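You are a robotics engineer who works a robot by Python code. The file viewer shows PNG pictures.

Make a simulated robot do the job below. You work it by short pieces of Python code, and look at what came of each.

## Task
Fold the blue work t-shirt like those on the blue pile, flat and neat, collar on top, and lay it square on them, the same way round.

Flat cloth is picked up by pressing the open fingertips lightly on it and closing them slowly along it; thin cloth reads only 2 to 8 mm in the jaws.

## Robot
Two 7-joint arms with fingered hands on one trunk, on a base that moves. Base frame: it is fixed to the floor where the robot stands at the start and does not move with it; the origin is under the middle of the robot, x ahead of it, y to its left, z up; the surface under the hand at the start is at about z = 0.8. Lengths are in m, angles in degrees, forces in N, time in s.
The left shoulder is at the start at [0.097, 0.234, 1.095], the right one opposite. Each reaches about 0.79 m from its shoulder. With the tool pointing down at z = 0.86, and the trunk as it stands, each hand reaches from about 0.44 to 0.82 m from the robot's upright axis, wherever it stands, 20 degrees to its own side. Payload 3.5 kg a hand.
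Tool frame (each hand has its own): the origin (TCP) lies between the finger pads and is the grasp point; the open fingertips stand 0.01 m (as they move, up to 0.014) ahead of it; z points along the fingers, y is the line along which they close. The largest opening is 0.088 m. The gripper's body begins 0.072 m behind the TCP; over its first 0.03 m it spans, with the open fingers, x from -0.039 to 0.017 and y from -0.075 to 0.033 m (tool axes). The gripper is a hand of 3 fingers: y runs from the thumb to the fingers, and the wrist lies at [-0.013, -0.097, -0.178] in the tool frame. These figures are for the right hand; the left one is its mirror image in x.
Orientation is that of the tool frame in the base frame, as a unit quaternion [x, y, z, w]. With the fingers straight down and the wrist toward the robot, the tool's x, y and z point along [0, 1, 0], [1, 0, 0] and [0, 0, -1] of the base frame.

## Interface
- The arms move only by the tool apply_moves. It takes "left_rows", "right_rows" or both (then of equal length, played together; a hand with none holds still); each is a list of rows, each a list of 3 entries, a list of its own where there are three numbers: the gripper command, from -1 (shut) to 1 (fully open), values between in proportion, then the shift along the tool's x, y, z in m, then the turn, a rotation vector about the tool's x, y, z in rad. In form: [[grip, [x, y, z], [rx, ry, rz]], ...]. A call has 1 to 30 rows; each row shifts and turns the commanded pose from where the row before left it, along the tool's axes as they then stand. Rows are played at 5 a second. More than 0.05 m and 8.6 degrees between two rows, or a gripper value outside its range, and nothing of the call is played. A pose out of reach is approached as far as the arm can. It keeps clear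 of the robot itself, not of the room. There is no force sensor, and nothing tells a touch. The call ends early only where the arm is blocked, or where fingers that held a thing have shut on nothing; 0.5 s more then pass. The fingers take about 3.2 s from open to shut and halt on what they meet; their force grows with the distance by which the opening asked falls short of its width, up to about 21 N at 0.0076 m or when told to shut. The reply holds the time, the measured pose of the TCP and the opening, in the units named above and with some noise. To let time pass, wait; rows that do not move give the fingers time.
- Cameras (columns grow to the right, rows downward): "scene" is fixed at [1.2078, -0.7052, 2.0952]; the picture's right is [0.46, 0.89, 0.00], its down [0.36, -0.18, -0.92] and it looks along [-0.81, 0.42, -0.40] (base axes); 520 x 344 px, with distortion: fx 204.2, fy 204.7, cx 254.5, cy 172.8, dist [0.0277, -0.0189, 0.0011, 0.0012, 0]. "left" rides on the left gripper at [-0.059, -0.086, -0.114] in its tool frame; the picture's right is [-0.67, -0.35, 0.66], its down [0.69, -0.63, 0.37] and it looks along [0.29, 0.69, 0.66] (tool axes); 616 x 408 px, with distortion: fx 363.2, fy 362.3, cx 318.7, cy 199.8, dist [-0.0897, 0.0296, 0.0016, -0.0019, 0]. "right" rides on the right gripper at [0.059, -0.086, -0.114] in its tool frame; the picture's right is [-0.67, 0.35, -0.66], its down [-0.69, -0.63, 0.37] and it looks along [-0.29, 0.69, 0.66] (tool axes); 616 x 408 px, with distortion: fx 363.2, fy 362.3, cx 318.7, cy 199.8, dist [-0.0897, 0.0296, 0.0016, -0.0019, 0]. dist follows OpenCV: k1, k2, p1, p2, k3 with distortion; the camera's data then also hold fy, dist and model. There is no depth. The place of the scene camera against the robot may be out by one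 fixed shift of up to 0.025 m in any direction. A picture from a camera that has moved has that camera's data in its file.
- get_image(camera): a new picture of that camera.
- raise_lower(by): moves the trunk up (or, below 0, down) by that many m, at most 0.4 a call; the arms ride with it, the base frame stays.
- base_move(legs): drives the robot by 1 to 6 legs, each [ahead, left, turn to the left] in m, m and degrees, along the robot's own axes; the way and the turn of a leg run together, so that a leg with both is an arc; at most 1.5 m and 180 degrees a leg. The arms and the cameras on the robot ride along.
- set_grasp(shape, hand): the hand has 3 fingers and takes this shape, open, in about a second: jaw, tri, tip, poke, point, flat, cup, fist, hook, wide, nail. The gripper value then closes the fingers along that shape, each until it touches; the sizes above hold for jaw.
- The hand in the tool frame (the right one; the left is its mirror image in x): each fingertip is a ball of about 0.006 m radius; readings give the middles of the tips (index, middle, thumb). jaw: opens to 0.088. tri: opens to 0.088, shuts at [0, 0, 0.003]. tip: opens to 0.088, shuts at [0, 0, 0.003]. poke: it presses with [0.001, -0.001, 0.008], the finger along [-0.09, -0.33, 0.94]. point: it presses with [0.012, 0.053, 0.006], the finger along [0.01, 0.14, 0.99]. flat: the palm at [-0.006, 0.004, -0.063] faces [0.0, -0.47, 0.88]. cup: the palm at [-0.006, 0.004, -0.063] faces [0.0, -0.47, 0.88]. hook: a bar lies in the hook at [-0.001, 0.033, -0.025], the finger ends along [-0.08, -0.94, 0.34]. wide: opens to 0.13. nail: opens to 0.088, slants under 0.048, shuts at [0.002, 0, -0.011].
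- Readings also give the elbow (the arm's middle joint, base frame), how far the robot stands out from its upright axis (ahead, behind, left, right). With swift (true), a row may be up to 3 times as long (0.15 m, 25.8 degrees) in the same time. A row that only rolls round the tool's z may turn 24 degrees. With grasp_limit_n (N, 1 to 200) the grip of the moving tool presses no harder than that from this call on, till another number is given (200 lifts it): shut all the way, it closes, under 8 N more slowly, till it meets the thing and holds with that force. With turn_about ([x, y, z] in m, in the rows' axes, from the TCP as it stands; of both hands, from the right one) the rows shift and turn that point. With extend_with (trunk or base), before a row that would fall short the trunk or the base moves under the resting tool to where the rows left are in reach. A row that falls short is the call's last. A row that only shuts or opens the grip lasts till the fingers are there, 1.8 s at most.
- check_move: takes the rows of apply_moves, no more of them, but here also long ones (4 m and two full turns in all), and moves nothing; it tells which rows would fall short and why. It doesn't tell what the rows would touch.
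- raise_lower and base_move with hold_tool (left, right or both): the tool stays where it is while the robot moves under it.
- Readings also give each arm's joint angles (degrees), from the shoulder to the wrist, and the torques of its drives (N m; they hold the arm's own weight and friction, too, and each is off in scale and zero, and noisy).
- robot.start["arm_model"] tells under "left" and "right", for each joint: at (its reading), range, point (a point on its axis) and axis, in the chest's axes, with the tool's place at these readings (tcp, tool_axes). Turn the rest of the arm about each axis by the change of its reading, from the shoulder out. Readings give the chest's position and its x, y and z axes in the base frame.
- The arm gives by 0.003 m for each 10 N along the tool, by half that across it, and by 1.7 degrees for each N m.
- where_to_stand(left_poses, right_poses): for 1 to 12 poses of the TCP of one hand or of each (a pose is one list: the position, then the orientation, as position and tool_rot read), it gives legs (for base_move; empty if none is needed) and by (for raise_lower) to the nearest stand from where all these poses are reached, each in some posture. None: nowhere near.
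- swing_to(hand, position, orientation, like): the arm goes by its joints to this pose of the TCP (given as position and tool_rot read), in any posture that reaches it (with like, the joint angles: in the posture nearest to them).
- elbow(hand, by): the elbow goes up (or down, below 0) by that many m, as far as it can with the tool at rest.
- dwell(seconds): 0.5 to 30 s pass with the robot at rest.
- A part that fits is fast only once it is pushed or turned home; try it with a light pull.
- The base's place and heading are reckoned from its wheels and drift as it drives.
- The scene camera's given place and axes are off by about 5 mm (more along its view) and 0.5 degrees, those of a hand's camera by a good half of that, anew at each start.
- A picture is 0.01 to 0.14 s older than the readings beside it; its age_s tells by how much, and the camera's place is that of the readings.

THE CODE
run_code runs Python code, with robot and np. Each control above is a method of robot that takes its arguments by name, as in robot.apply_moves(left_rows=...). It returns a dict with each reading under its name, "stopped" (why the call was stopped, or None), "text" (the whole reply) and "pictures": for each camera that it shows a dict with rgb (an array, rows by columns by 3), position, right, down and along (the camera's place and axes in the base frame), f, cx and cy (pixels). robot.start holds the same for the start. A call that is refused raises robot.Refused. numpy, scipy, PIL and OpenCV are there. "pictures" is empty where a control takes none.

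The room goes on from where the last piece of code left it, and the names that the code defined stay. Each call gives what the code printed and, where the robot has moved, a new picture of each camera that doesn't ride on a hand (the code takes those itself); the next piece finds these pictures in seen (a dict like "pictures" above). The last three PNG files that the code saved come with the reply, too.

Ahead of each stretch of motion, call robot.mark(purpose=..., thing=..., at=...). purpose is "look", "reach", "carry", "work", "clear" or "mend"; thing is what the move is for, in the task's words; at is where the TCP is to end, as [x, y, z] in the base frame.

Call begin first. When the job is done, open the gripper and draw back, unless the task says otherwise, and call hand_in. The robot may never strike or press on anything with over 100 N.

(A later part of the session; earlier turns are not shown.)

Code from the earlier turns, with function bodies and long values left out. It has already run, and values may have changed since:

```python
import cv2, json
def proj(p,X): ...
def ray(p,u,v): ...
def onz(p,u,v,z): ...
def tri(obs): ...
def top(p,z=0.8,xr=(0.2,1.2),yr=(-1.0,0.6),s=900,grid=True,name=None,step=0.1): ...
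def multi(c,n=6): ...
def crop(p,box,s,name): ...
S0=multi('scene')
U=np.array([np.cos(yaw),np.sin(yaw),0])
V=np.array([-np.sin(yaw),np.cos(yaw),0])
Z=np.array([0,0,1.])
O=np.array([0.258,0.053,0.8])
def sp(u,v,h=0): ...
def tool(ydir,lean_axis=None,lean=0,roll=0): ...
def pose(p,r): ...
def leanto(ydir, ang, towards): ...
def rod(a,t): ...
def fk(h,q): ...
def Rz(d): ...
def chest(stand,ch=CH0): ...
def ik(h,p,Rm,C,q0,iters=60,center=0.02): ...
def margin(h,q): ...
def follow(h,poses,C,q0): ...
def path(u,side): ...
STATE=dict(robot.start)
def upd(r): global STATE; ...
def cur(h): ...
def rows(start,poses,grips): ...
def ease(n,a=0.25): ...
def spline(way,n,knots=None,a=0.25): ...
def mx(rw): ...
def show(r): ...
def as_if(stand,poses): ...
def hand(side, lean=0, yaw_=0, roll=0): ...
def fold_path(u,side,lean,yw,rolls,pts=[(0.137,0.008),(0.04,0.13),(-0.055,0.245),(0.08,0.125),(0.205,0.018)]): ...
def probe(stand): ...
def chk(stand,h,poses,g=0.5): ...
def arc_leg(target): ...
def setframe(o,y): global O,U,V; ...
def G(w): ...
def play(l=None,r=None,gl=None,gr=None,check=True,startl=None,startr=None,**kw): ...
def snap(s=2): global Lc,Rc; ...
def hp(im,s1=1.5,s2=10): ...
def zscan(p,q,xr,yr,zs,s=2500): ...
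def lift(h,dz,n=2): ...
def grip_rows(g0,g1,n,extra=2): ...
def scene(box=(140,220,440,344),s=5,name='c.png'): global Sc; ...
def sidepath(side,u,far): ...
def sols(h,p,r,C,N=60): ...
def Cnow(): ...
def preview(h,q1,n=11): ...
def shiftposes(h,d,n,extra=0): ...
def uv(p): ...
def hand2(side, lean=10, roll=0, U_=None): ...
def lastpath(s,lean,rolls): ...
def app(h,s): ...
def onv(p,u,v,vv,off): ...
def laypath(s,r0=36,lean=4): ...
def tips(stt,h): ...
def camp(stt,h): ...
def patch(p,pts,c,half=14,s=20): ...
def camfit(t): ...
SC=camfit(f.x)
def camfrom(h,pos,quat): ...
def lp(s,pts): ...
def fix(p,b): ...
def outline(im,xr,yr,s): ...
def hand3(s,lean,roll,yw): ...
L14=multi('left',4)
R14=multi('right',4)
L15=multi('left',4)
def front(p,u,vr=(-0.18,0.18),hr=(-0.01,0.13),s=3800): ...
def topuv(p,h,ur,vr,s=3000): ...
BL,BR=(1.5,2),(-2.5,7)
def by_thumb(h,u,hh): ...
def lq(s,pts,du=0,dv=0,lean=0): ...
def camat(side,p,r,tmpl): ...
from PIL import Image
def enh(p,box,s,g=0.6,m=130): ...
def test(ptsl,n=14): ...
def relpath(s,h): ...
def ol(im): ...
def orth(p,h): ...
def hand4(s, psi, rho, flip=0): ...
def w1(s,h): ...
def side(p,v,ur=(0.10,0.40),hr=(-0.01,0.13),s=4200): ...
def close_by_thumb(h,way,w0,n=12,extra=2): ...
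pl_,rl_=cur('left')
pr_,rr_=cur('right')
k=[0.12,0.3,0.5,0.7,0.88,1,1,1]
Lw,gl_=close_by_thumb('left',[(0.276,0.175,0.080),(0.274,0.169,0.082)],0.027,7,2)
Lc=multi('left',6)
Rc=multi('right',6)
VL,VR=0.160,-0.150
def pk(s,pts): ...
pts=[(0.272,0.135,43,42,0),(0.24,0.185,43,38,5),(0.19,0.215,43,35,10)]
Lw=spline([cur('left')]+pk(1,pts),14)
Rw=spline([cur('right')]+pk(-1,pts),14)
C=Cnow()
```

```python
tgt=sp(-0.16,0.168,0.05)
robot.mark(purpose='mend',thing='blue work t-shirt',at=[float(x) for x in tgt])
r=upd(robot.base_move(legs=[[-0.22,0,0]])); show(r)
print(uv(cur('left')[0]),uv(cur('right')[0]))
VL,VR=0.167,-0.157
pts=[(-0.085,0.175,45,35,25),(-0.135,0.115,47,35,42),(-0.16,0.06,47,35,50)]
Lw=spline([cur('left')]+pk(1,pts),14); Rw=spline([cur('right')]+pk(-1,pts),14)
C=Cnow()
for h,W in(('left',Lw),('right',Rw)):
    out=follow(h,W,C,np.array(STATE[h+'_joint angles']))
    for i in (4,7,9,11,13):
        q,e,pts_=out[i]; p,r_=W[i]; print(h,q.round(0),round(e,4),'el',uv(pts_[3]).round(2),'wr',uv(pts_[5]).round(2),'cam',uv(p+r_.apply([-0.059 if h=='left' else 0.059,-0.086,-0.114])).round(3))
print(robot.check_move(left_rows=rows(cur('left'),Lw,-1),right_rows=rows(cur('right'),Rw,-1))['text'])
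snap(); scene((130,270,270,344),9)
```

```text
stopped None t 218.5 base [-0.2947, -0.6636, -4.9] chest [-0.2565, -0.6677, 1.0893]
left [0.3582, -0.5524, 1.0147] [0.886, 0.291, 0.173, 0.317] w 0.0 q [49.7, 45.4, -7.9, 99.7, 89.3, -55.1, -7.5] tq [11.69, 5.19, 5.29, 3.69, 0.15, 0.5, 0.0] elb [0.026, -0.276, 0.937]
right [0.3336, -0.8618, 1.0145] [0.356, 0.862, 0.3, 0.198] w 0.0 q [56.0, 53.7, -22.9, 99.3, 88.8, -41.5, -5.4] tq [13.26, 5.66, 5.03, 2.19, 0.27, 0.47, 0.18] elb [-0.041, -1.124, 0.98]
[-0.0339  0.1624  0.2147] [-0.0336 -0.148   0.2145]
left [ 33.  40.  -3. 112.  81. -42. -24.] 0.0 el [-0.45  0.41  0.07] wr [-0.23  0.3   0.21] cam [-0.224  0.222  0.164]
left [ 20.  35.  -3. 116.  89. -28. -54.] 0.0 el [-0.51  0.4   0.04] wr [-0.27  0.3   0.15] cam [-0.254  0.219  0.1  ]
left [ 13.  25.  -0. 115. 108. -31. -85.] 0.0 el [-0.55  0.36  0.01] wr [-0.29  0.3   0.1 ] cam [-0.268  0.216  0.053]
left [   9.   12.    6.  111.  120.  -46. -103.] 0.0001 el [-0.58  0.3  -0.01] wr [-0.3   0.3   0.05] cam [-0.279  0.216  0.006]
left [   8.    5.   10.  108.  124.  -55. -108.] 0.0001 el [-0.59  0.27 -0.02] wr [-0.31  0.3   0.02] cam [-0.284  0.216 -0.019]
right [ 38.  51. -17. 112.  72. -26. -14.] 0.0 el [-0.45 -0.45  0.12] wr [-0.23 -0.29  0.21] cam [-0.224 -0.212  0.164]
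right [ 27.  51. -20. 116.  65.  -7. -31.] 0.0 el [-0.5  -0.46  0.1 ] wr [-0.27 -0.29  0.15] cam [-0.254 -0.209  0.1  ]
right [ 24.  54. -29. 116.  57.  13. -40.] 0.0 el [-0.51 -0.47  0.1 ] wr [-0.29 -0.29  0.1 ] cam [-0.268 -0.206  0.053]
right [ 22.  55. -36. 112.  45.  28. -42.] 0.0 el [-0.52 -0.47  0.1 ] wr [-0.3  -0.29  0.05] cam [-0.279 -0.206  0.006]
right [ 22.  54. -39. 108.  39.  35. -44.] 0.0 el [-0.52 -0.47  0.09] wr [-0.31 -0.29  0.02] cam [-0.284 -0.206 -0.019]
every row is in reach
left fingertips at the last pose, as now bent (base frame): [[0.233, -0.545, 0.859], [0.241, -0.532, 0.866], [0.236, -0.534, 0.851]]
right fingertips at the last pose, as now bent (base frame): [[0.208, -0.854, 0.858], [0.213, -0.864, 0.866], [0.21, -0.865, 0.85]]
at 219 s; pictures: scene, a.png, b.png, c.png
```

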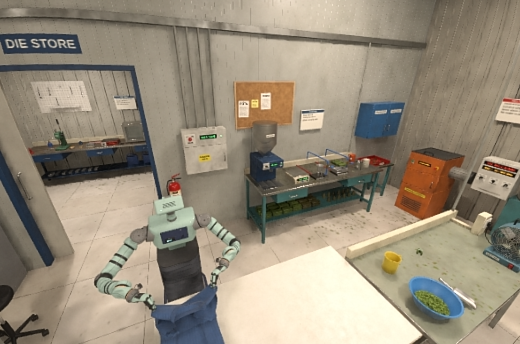

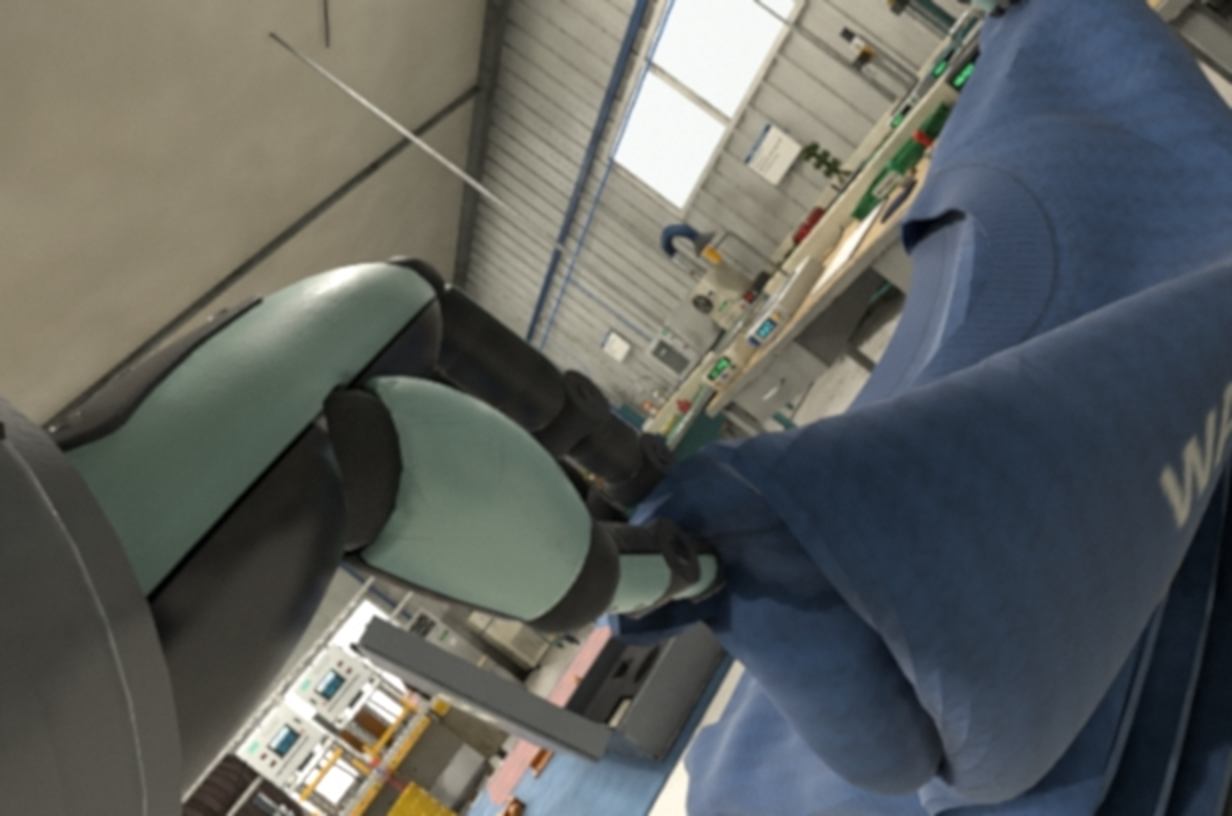

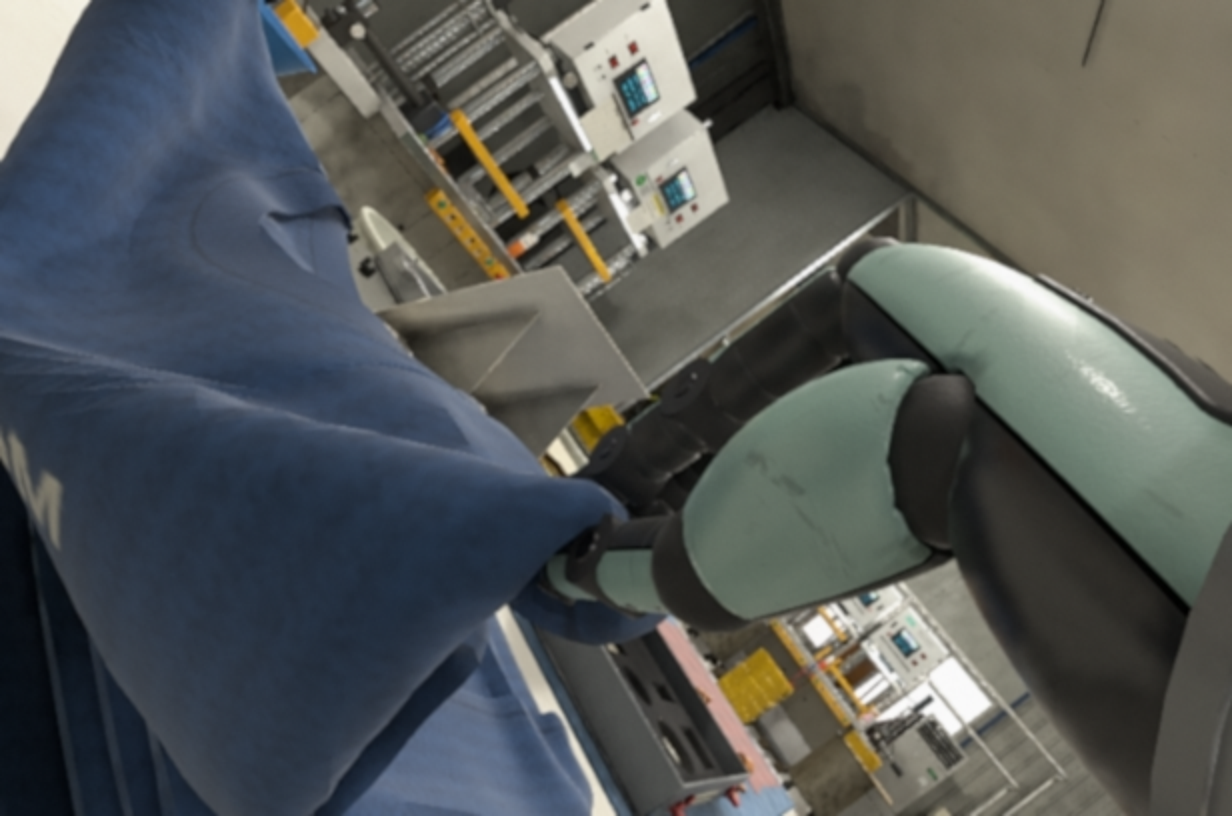

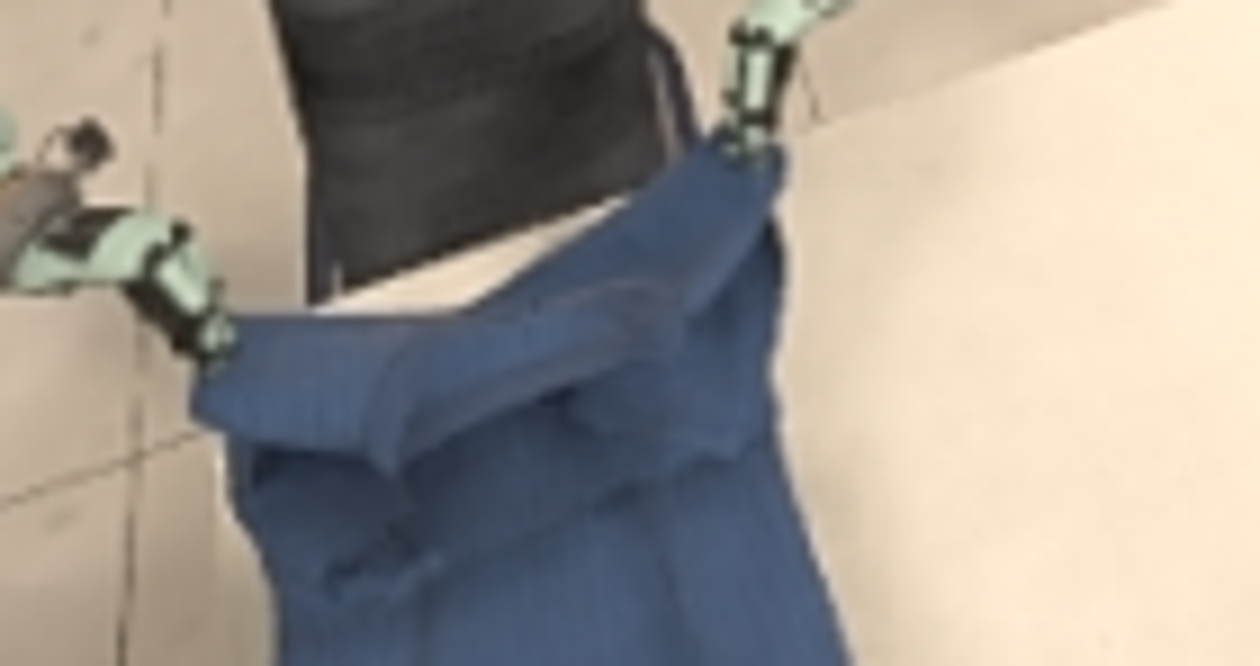

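```python
for nm_,p,b in(('L14',L14,BL),('R14',R14,BR),('L15',L15,BL)):
    print(nm_,uv(p['position']))
A=topuv(fix(L14,BL),0.0,(-0.26,0.1),(-0.25,0.25),1500); B=topuv(fix(R14,BR),0.0,(-0.26,0.1),(-0.25,0.25),1500)
Image.fromarray(np.hstack([A,B])).save('a.png')
print(SC if not isinstance(SC,dict) else SC.keys())
A=topuv(S0,0.0,(-0.3,0.2),(-0.25,0.25),1400); B=topuv(S0,0.055,(-0.3,0.2),(-0.25,0.25),1400)
Image.fromarray(np.hstack([A,B])).save('b.png')
```

```text
L14 [-0.2102  0.1421  0.3936]
R14 [-0.2094 -0.1409  0.3958]
L15 [-0.1528  0.0808  0.2632]
dict_keys(['position', 'right', 'down', 'along', 'f', 'cx', 'cy', 'fy', 'dist', 'model', 'age_s', 'rgb'])
at 219 s; pictures: a.png, b.png
```

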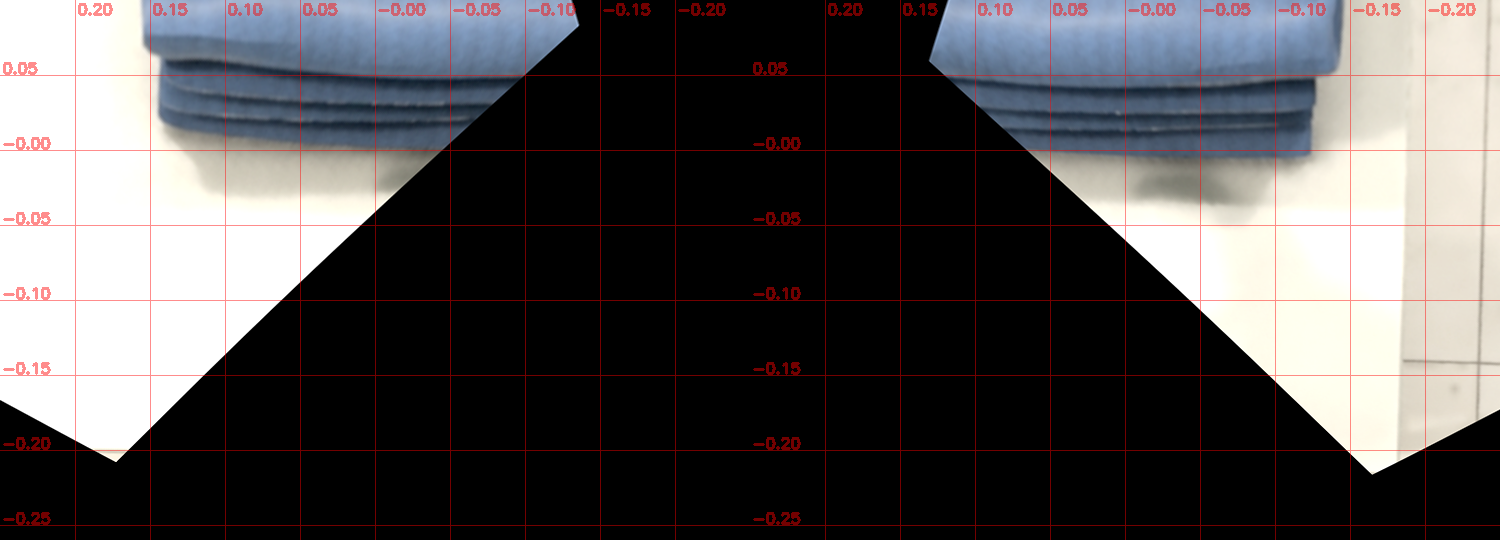

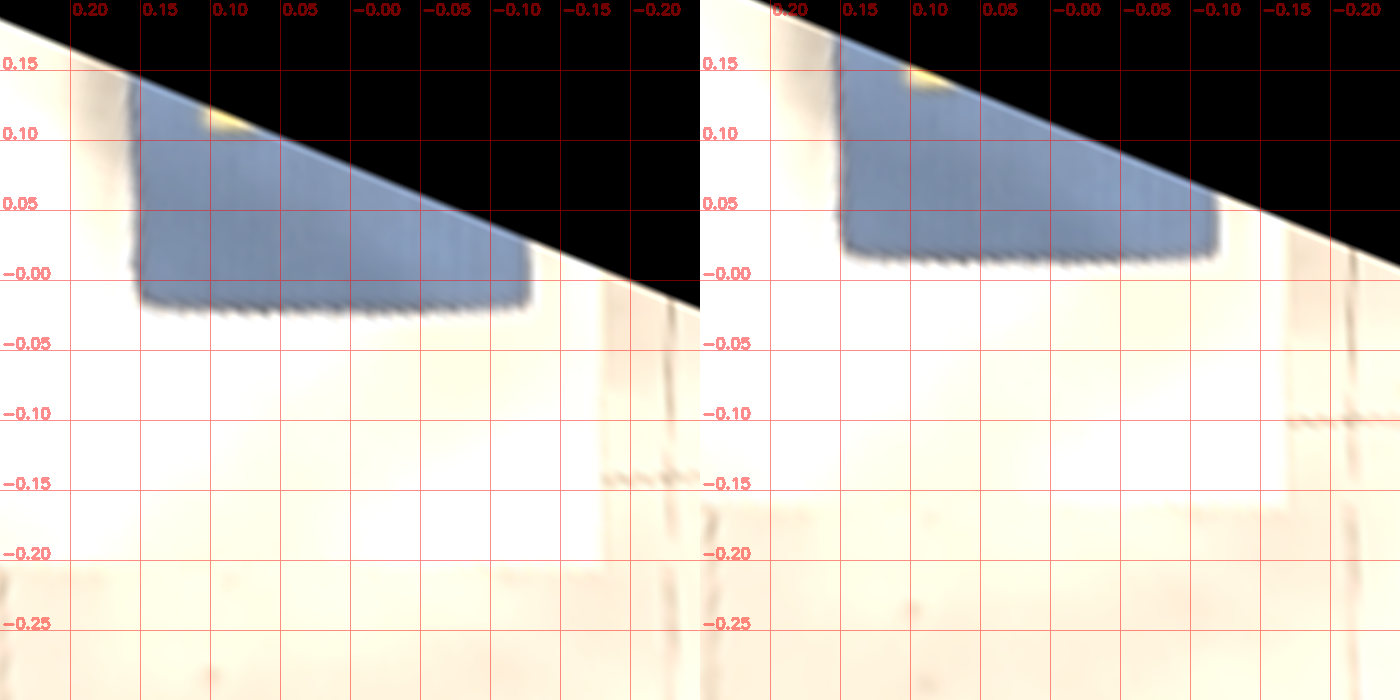

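```python
pts=[(-0.09,0.18,45,35,30),(-0.145,0.125,47,35,50),(-0.172,0.08,47,35,62)]
Lw=spline([cur('left')]+pk(1,pts),15); Rw=spline([cur('right')]+pk(-1,pts),15)
robot.mark(purpose='mend',thing='blue work t-shirt',at=[float(x) for x in Lw[-1][0]])
r=play(Lw,Rw,-1,-1)
snap(); scene((130,270,270,344),9)
```

```text
{'left_rows': (np.float64(0.018), np.float64(4.3)), 'right_rows': (np.float64(0.018), np.float64(4.3))}
stopped None t 222.7 base [-0.2947, -0.6636, -4.9] chest [-0.2583, -0.668, 1.0892]
left [0.2205, -0.5368, 0.8805] [0.694, 0.157, 0.537, 0.453] w 0.0 q [6.9, 7.2, 8.4, 107.1, 139.8, -58.0, -125.4] tq [5.21, 1.7, 0.88, 7.48, 0.3, 0.27, -0.02] elb [-0.194, -0.391, 0.782]
right [0.194, -0.8592, 0.8795] [0.212, 0.681, 0.409, 0.57] w 0.0 q [20.7, 52.9, -38.8, 107.7, 28.1, 45.4, -49.0] tq [6.61, 5.53, 4.04, 4.23, 0.28, 0.36, 0.06] elb [-0.184, -1.138, 0.889]
["left joints allow a turn about the tool's z of: [350.0, -50.0]", "right joints allow a turn about the tool's z of: [230.0, -350.0]"]
at 224 s; pictures: scene, a.png, b.png, c.png
```

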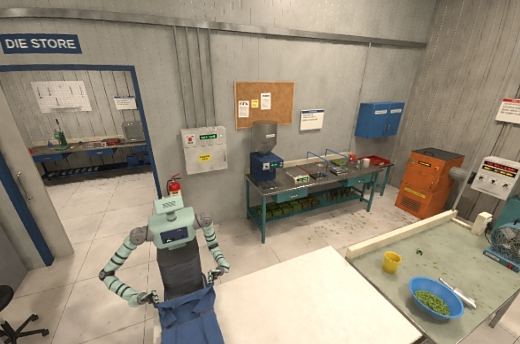

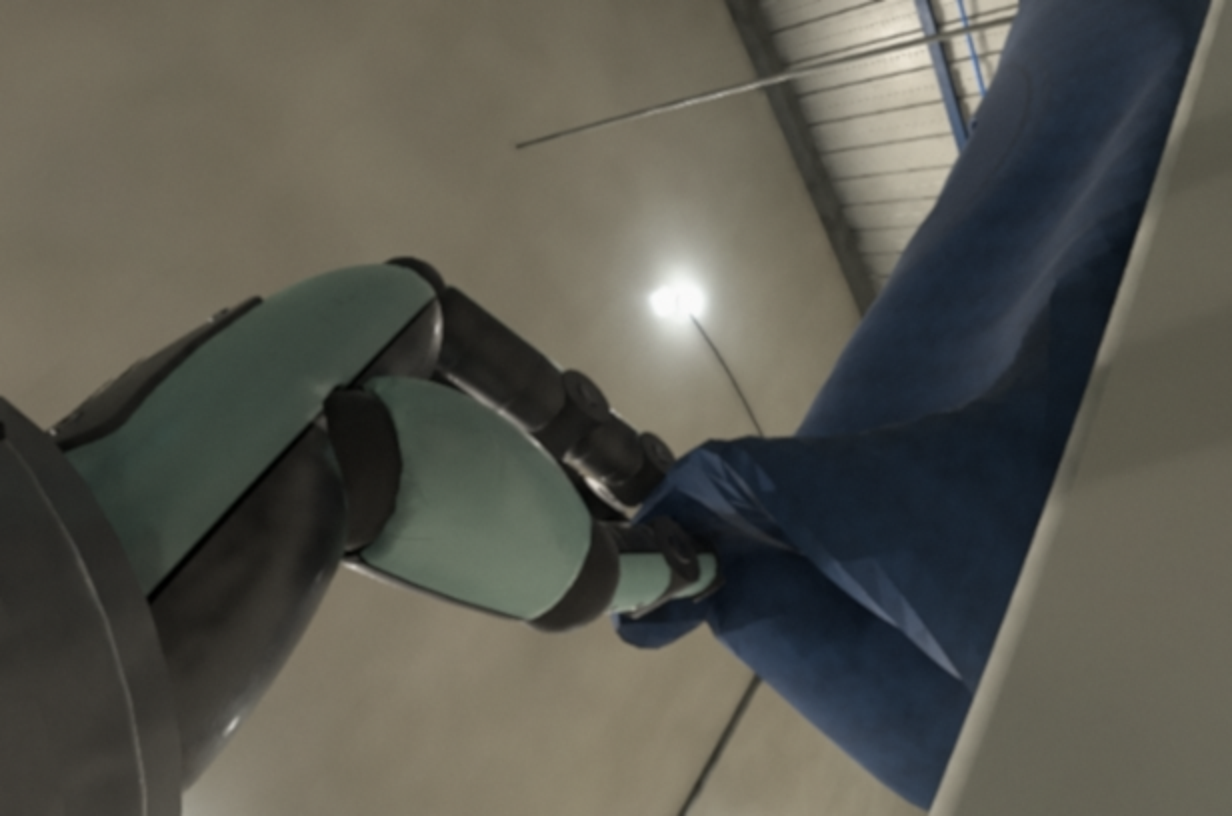

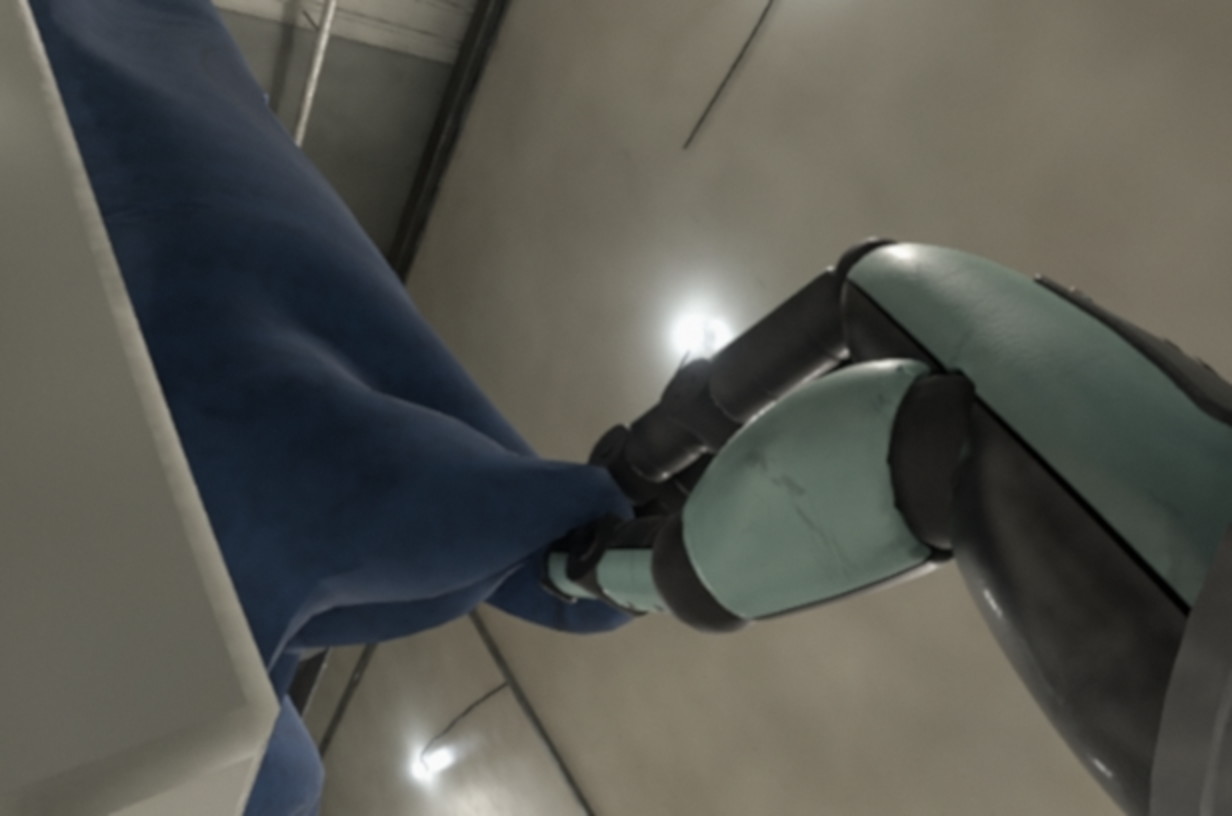

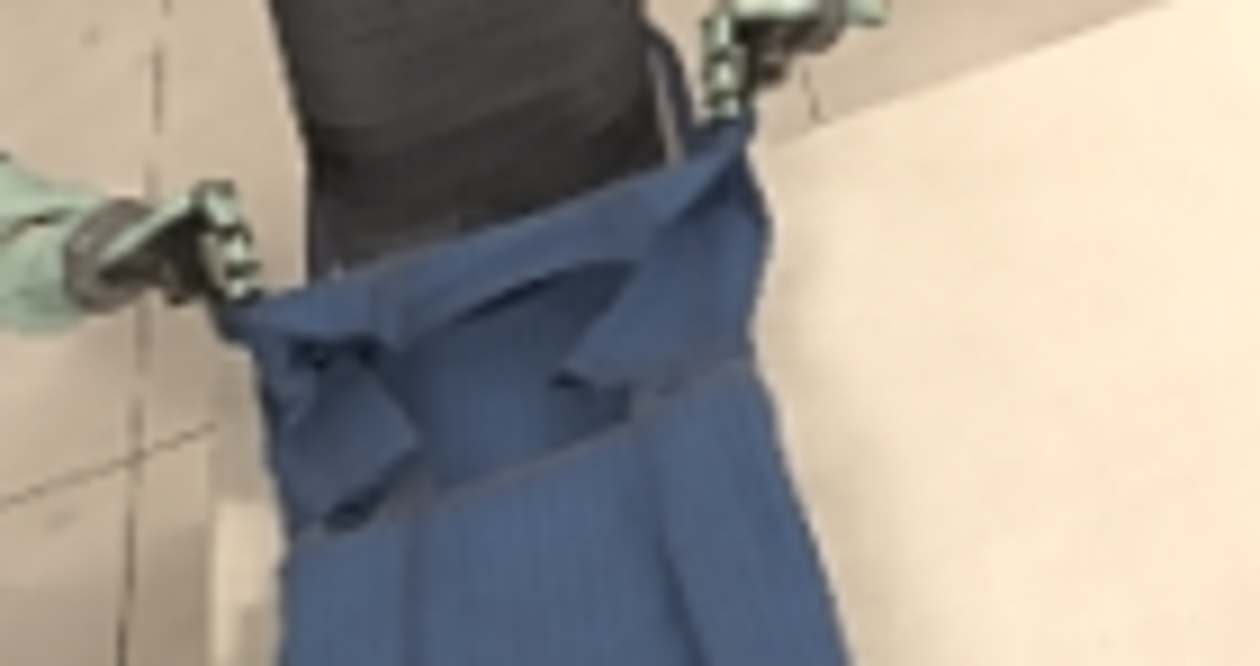

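```python
for ptsx in ([(-0.205,0.068,47,35,70),(-0.238,0.05,47,35,85)],[(-0.205,0.068,47,35,68),(-0.238,0.05,47,35,75)]):
    Lw=spline([cur('left')]+pk(1,ptsx),10); Rw=spline([cur('right')]+pk(-1,ptsx),10)
    t=robot.check_move(left_rows=rows(cur('left'),Lw,-1),right_rows=rows(cur('right'),Rw,-1))['text']; print(t[:400])
    if 'fall short' not in t: break
for h,W in(('left',Lw),('right',Rw)):
    for i in (2,4,6,9):
        p,r_=W[i]; sx=-1 if h=='left' else 1
        print(h,[uv(p+r_.apply([sx*a,b,c_])).round(3)[[0,2]].tolist() for a,b,c_ in[(0.017,-0.075,-0.072),(-0.039,-0.075,-0.072),(0.02,-0.04,-0.02),(0.059,-0.086,-0.114)]])
robot.mark(purpose='mend',thing='blue work t-shirt',at=[float(x) for x in Lw[-1][0]])
r=play(Lw,Rw,-1,-1)
snap(1); scene((130,260,270,344),9)
```

```text
every row is in reach
left fingertips at the last pose, as now bent (base frame): [[0.156, -0.539, 0.849], [0.159, -0.526, 0.859], [0.163, -0.528, 0.843]]
right fingertips at the last pose, as now bent (base frame): [[0.132, -0.847, 0.849], [0.132, -0.857, 0.859], [0.138, -0.859, 0.845]]
left [[-0.246, -0.004], [-0.231, 0.032], [-0.209, 0.026], [-0.291, -0.042]]
left [[-0.255, -0.016], [-0.244, 0.021], [-0.222, 0.017], [-0.297, -0.058]]
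left [[-0.261, -0.026], [-0.254, 0.012], [-0.231, 0.01], [-0.298, -0.072]]
left [[-0.262, -0.035], [-0.258, 0.003], [-0.236, 0.004], [-0.294, -0.085]]
right [[-0.245, -0.003], [-0.231, 0.032], [-0.209, 0.026], [-0.291, -0.042]]
right [[-0.255, -0.015], [-0.244, 0.022], [-0.222, 0.018], [-0.297, -0.058]]
right [[-0.26, -0.026], [-0.253, 0.012], [-0.231, 0.01], [-0.298, -0.072]]
right [[-0.262, -0.035], [-0.258, 0.003], [-0.236, 0.004], [-0.294, -0.085]]
{'left_rows': (np.float64(0.0123), np.float64(2.8)), 'right_rows': (np.float64(0.0118), np.float64(2.8))}
stopped None t 226.5 base [-0.2947, -0.6636, -4.9] chest [-0.259, -0.668, 1.09]
left [0.1548, -0.5319, 0.8497] [0.569, 0.072, 0.658, 0.487] w 0.0 q [3.3, 0.2, 12.6, 95.8, 163.7, -93.7, -142.2] tq [3.44, 0.69, 0.34, 7.38, 0.33, 0.28, -0.04] elb [-0.219, -0.423, 0.781]
right [0.1296, -0.8548, 0.85] [0.118, 0.56, 0.435, 0.695] w 0.0 q [16.4, 46.1, -42.2, 96.0, -1.1, 77.8, -66.2] tq [5.57, 5.15, 3.28, 4.19, 0.44, 0.28, 0.14] elb [-0.204, -1.113, 0.86]
["left joints allow a turn about the tool's z of: [80.0, -10.0]", "right joints allow a turn about the tool's z of: [270.0, -310.0]"]
at 228 s; pictures: scene, a.png, b.png, c.png
```

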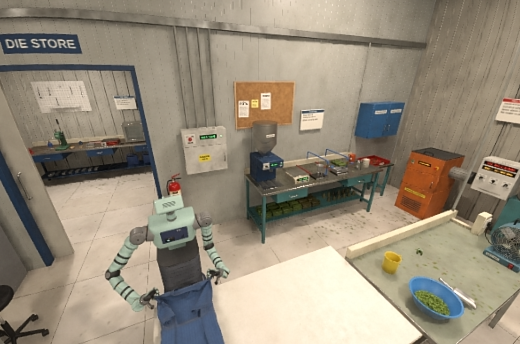

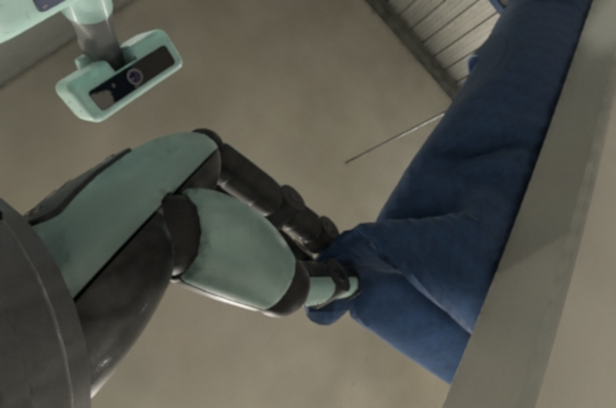

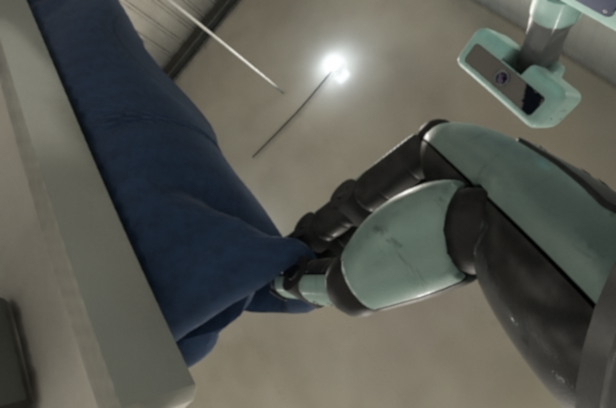

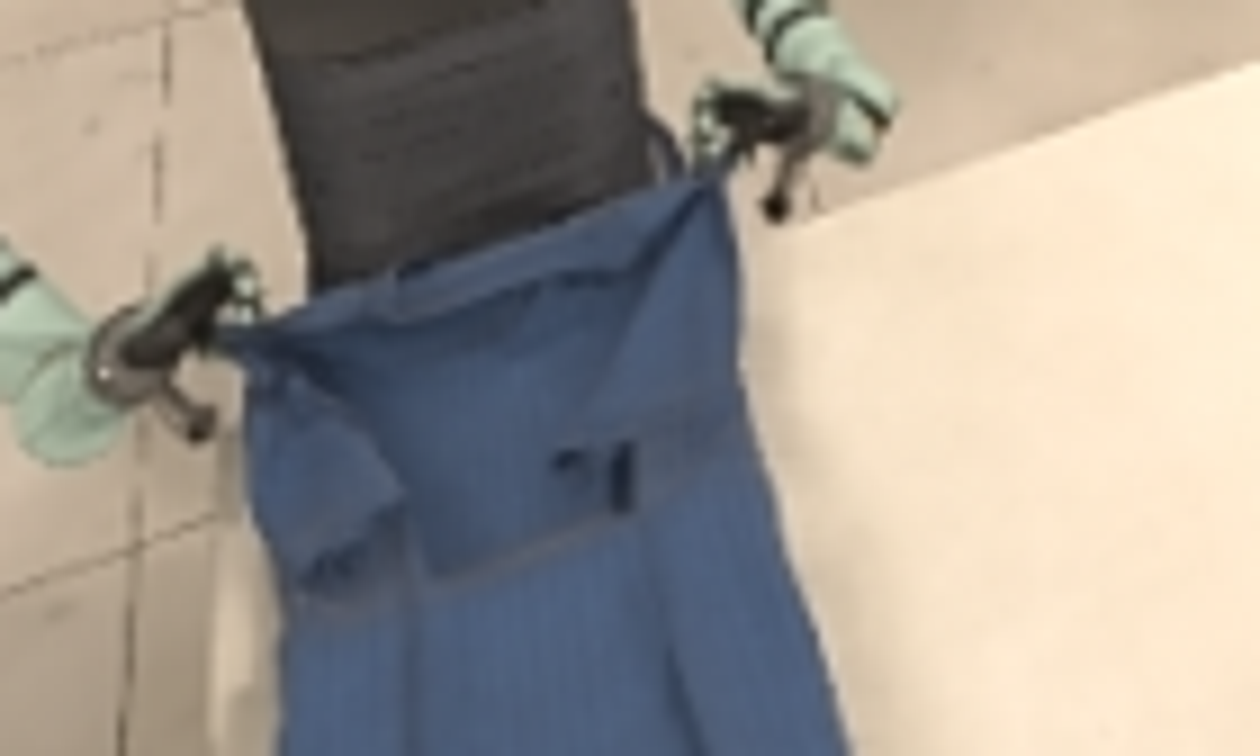

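```python
def w2(s,h,uf):
    p,r_=cur(h)
    a=[(p+k*(s*0.035*V-0.008*U),r_) for k in (0,0.02,0.12,0.35,0.7,1.0)]
    return a+spline([a[-1],(sp(-0.245,s*0.225,0.11),hand4(s,55,30,55)),(sp(-0.22,s*0.21,0.18),hand4(s,75,18,15)),(sp(uf,s*0.18,0.22),hand2(s,3,-3))],20)
for uf in(-0.2,-0.18,-0.16):
    Lw=w2(1,'left',uf);Rw=w2(-1,'right',uf)
    gs=[G(0.01),G(0.02),G(0.028)]+[G(0.035)]*23
    t=robot.check_move(left_rows=rows(cur('left'),Lw,gs),right_rows=rows(cur('right'),Rw,gs))['text']; print(uf,t[:400])
    if 'fall short' not in t: break
print(mx(rows(cur('left'),Lw,gs)))
```

```text
-0.2 left hand would fall short: row 16, 17, 18, 19, 20, 21, 22, 23, 24, 25 (row 16: joint 4 at its end (1 is at the shoulder); short by 0.01 m and 8.0 degrees; another posture of the arm reaches the last pose; with extend_with the robot looks for a place from which the rows are in reach)
right hand would fall short: row 16, 17, 18, 19, 20, 21, 22, 23, 24, 25 (row 16: joint 4 at its end (1 is at the sh
-0.18 left hand would fall short: row 16, 17, 18, 19, 20, 21, 22, 23, 24, 25, 26 (row 16: joint 4 at its end (1 is at the shoulder); short by 0.011 m and 8.0 degrees; another posture of the arm reaches the last pose; with extend_with the robot looks for a place from which the rows are in reach)
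right hand would fall short: row 16, 17, 18, 19, 20, 21, 22, 23, 24, 25, 26 (row 16: joint 4 at its end (1 is 
-0.16 left hand would fall short: row 16, 17, 18, 19, 20, 21, 22, 23, 24, 25, 26 (row 16: joint 4 at its end (1 is at the shoulder); short by 0.011 m and 8.0 degrees; another posture of the arm reaches the last pose; with extend_with the robot looks for a place from which the rows are in reach)
right hand would fall short: row 16, 17, 18, 19, 20, 21, 22, 23, 24, 25, 26 (row 16: joint 4 at its end (1 is 
(np.float64(0.0159), np.float64(7.8))
at 228 s; pictures: scene
```

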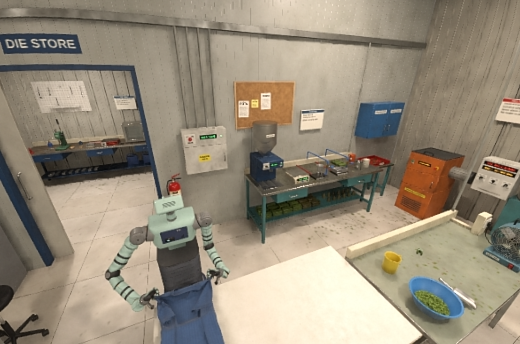

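```python
def w2(s,h,uf):
    p,r_=cur(h)
    a=[(p+k*(s*0.035*V-0.008*U),r_) for k in (0,0.02,0.12,0.35,0.7,1.0)]
    return a+spline([a[-1],(sp(-0.215,s*0.245,0.115),hand4(s,50,30,55)),(sp(-0.16,s*0.23,0.18),hand4(s,68,15,15)),(sp(uf,s*0.18,0.22),hand2(s,3,-5))],20)
for uf in(-0.19,-0.17,-0.15):
    Lw=w2(1,'left',uf);Rw=w2(-1,'right',uf)
    t=robot.check_move(left_rows=rows(cur('left'),Lw,gs),right_rows=rows(cur('right'),Rw,gs))['text']; print(uf,t[:300])
    if 'fall short' not in t: break
if 'fall short' not in t:
    robot.mark(purpose='mend',thing='blue work t-shirt',at=[float(x) for x in Lw[-1][0]])
    r=play(Lw,Rw,gs,gs)
    snap(); scene((130,260,270,344),9)
```

```text
-0.19 every row is in reach
left fingertips at the last pose, as now bent (base frame): [[0.206, -0.528, 1.017], [0.205, -0.511, 1.016], [0.193, -0.522, 1.018]]
right fingertips at the last pose, as now bent (base frame): [[0.177, -0.874, 1.016], [0.176, -0.888, 1.016], [0.164, -0.879, 1.017]]
{'left_rows': (np.float64(0.019), np.float64(8.0)), 'right_rows': (np.float64(0.0201), np.float64(8.0))}
stopped None t 234.8 base [-0.2947, -0.6636, -4.9] chest [-0.2572, -0.6676, 1.09]
left [0.2037, -0.5211, 1.0203] [0.733, 0.678, -0.046, -0.014] w 0.034 q [73.1, 62.8, -27.8, 124.4, 117.6, -132.6, 114.9] tq [9.86, 3.92, 5.78, -0.37, -0.12, 0.12, -0.09] elb [0.056, -0.249, 1.068]
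right [0.174, -0.88, 1.0207] [0.738, 0.674, -0.011, -0.044] w 0.0334 q [77.8, 63.6, -34.0, 123.8, 115.6, -127.8, 114.2] tq [11.66, 4.26, 4.31, -0.38, -0.06, -0.04, 0.14] elb [-0.018, -1.131, 1.086]
["left joints allow a turn about the tool's z of: [100.0, -90.0]", "right joints allow a turn about the tool's z of: [90.0, -110.0]"]
at 235 s; pictures: scene, a.png, b.png, c.png
```

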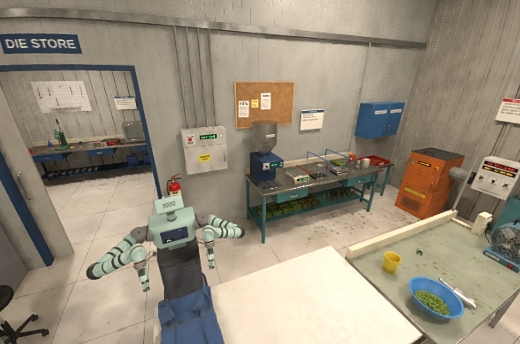

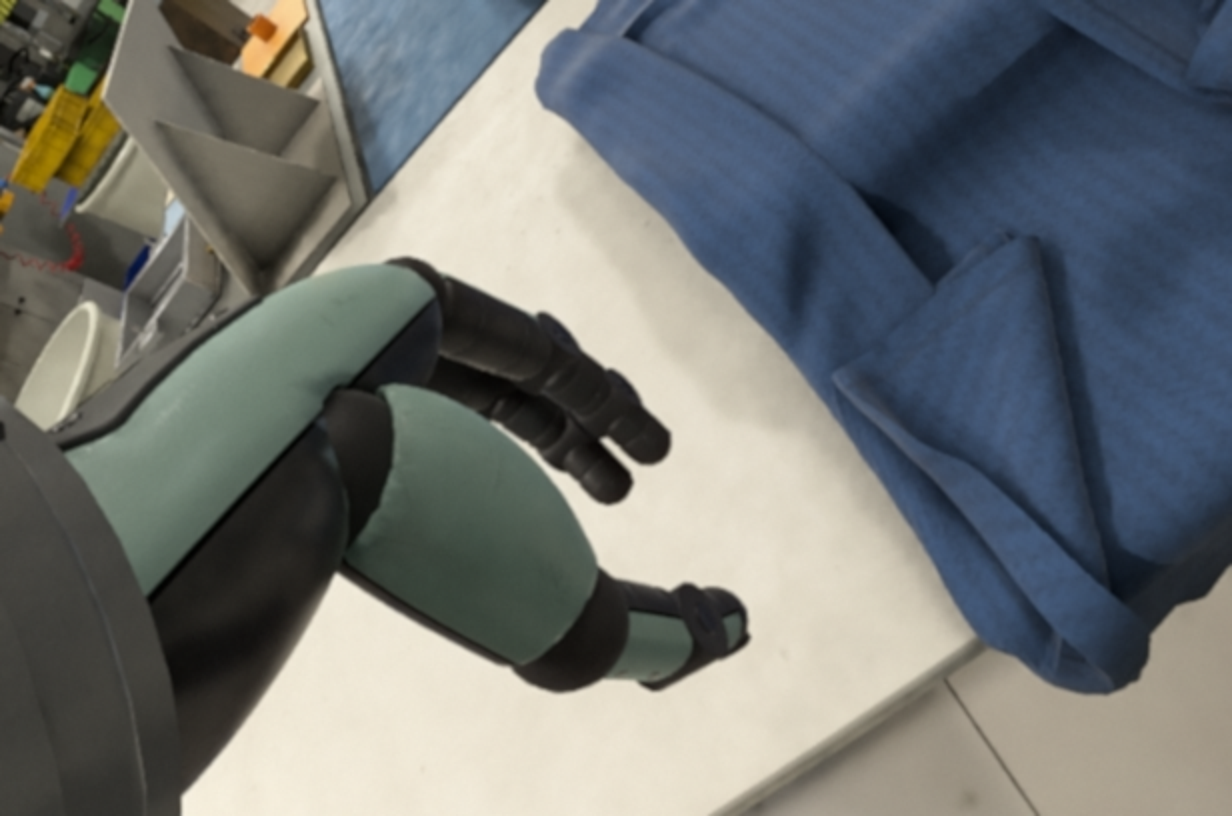

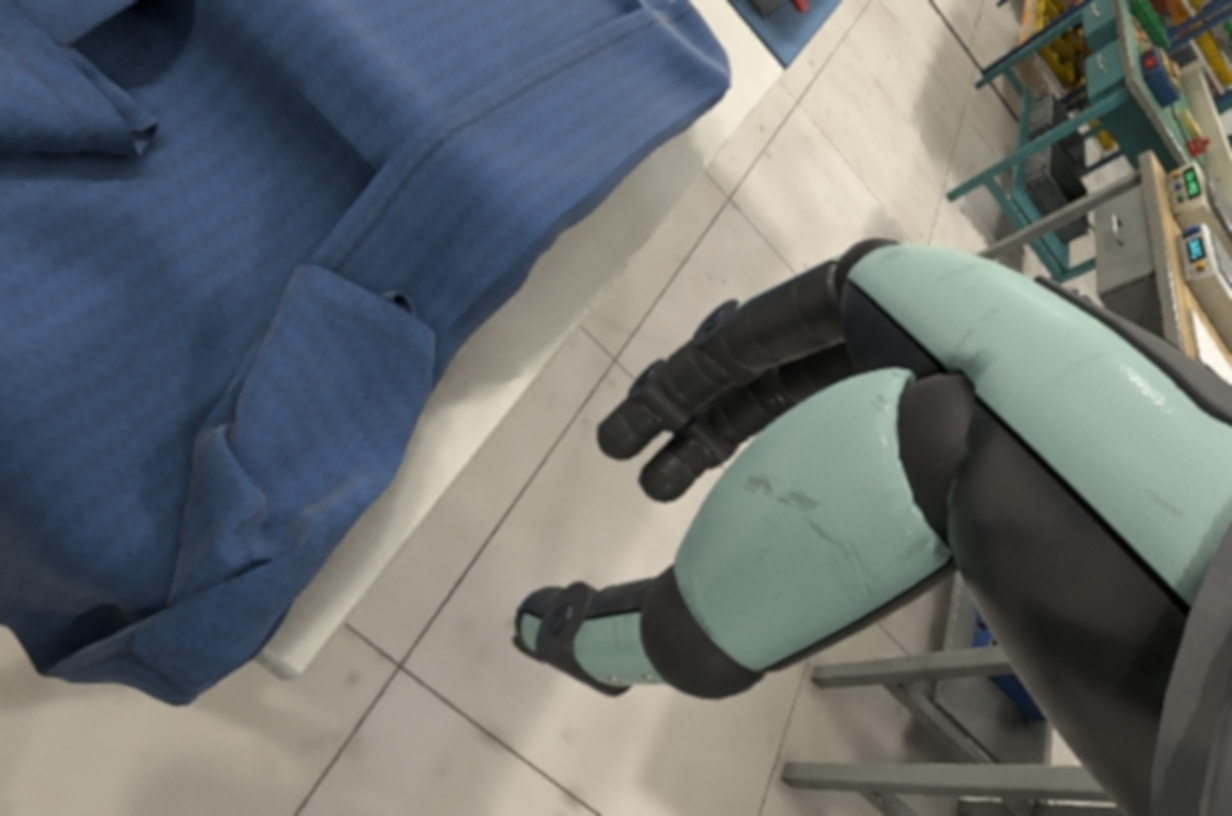

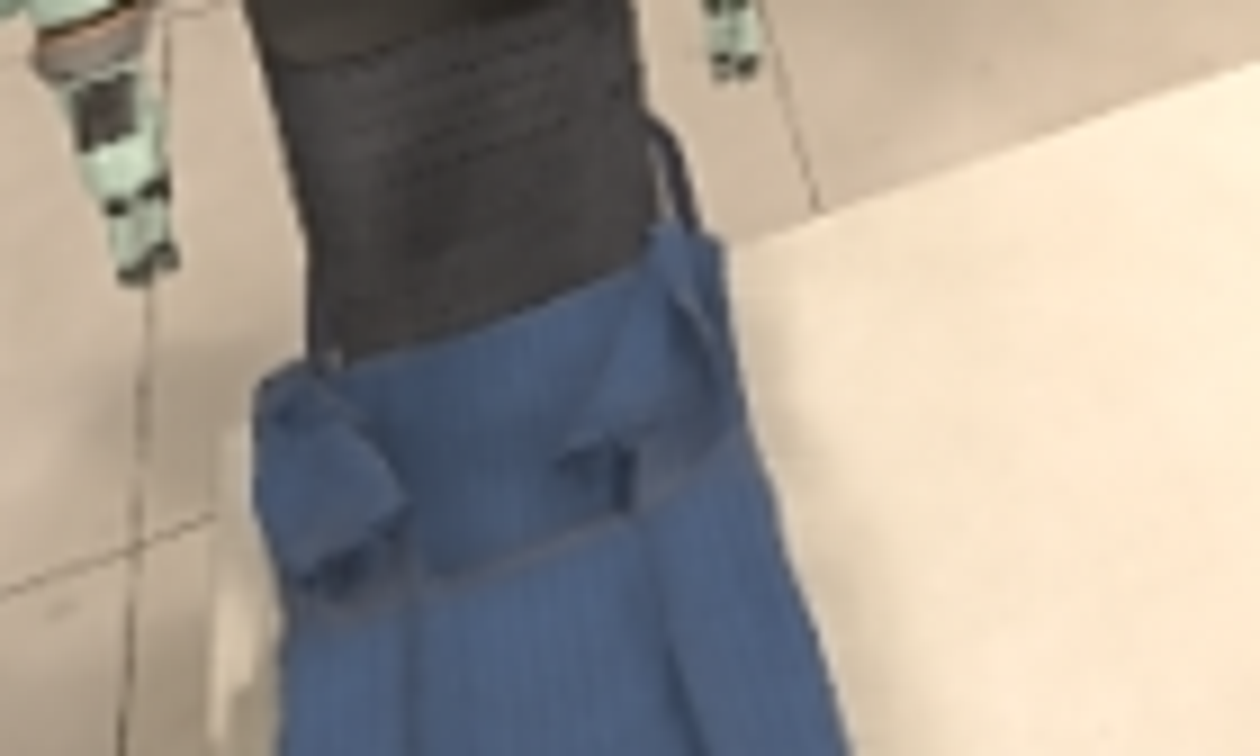

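```python
Lc=multi('left',8);Rc=multi('right',8); L25,R25=Lc,Rc; L_,R_=fix(Lc,BL),fix(Rc,BR)
print(uv(Lc['position']),uv(Rc['position']))
def topuv2(p,h,ur,vr,s,m=150,g=0.9):
    H=int((ur[1]-ur[0])*s);W=int((vr[1]-vr[0])*s)
    uu=ur[1]-(np.arange(H)+.5)/s; vv=vr[1]-(np.arange(W)+.5)/s
    q=proj(p,O+h*Z+uu[:,None,None]*U+vv[None,:,None]*V).astype(np.float32)
    im=cv2.remap((255*np.clip(p['rgb']/m,0,1)**g).astype(np.uint8),q[...,0],q[...,1],cv2.INTER_CUBIC); ov=im.copy()
    for x in np.arange(np.ceil(ur[0]/.05)*.05,ur[1],.05):
        r=int((ur[1]-x)*s); cv2.line(ov,(0,r),(W,r),(255,0,0),1); cv2.putText(ov,f'{x:.2f}',(2,r-2),0,0.5,(255,0,0),2)
    for y in np.arange(-0.25,0.26,0.05):
        c=int((vr[1]-y)*s); cv2.line(ov,(c,0),(c,H),(255,0,0),1); cv2.putText(ov,f'{y:.2f}',(c+2,14),0,0.5,(255,0,0),2)
    return cv2.addWeighted(im,.65,ov,.35,0)
Image.fromarray(np.hstack([topuv2(L_,0.02,(-0.28,0.08),(-0.12,0.21),2600),topuv2(R_,0.02,(-0.28,0.08),(-0.21,0.12),2600)])).save('a.png')
Image.fromarray(np.hstack([topuv2(L_,0.066,(-0.05,0.38),(-0.1,0.21),2200),topuv2(R_,0.066,(-0.05,0.38),(-0.21,0.1),2200)])).save('b.png')
Image.fromarray(np.hstack([enh(Lc,(380,0,616,360),3,1.0,140),enh(Rc,(0,0,260,360),3,1.0,140)])).save('c.png')
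for n,a,b in[('left cuff tip',(1030,238),(138,155)),('left cuff tip2',(1008,233),(157,125)),('cuff x flap',(935,287),(75,47))]:
    X,e=tri([(L_,a[0]/2,a[1]/2),(R_,b[0]/2,b[1]/2)]); print(n,uv(X),e)
```

```text
[-0.2657  0.128   0.3433] [-0.2672 -0.1255  0.345 ]
left cuff tip [-0.0761  0.0278  0.005 ] [array([2.4, 2.2]), array([ 2.4, -2.3])]
left cuff tip2 [-0.0639  0.0327  0.0092] [array([-0.5, -0.5]), array([-0.5,  0.5])]
cuff x flap [-0.0654  0.0768  0.0177] [array([0.2, 0.2]), array([ 0.3, -0.3])]
at 235 s; pictures: a.png, b.png, c.png
```

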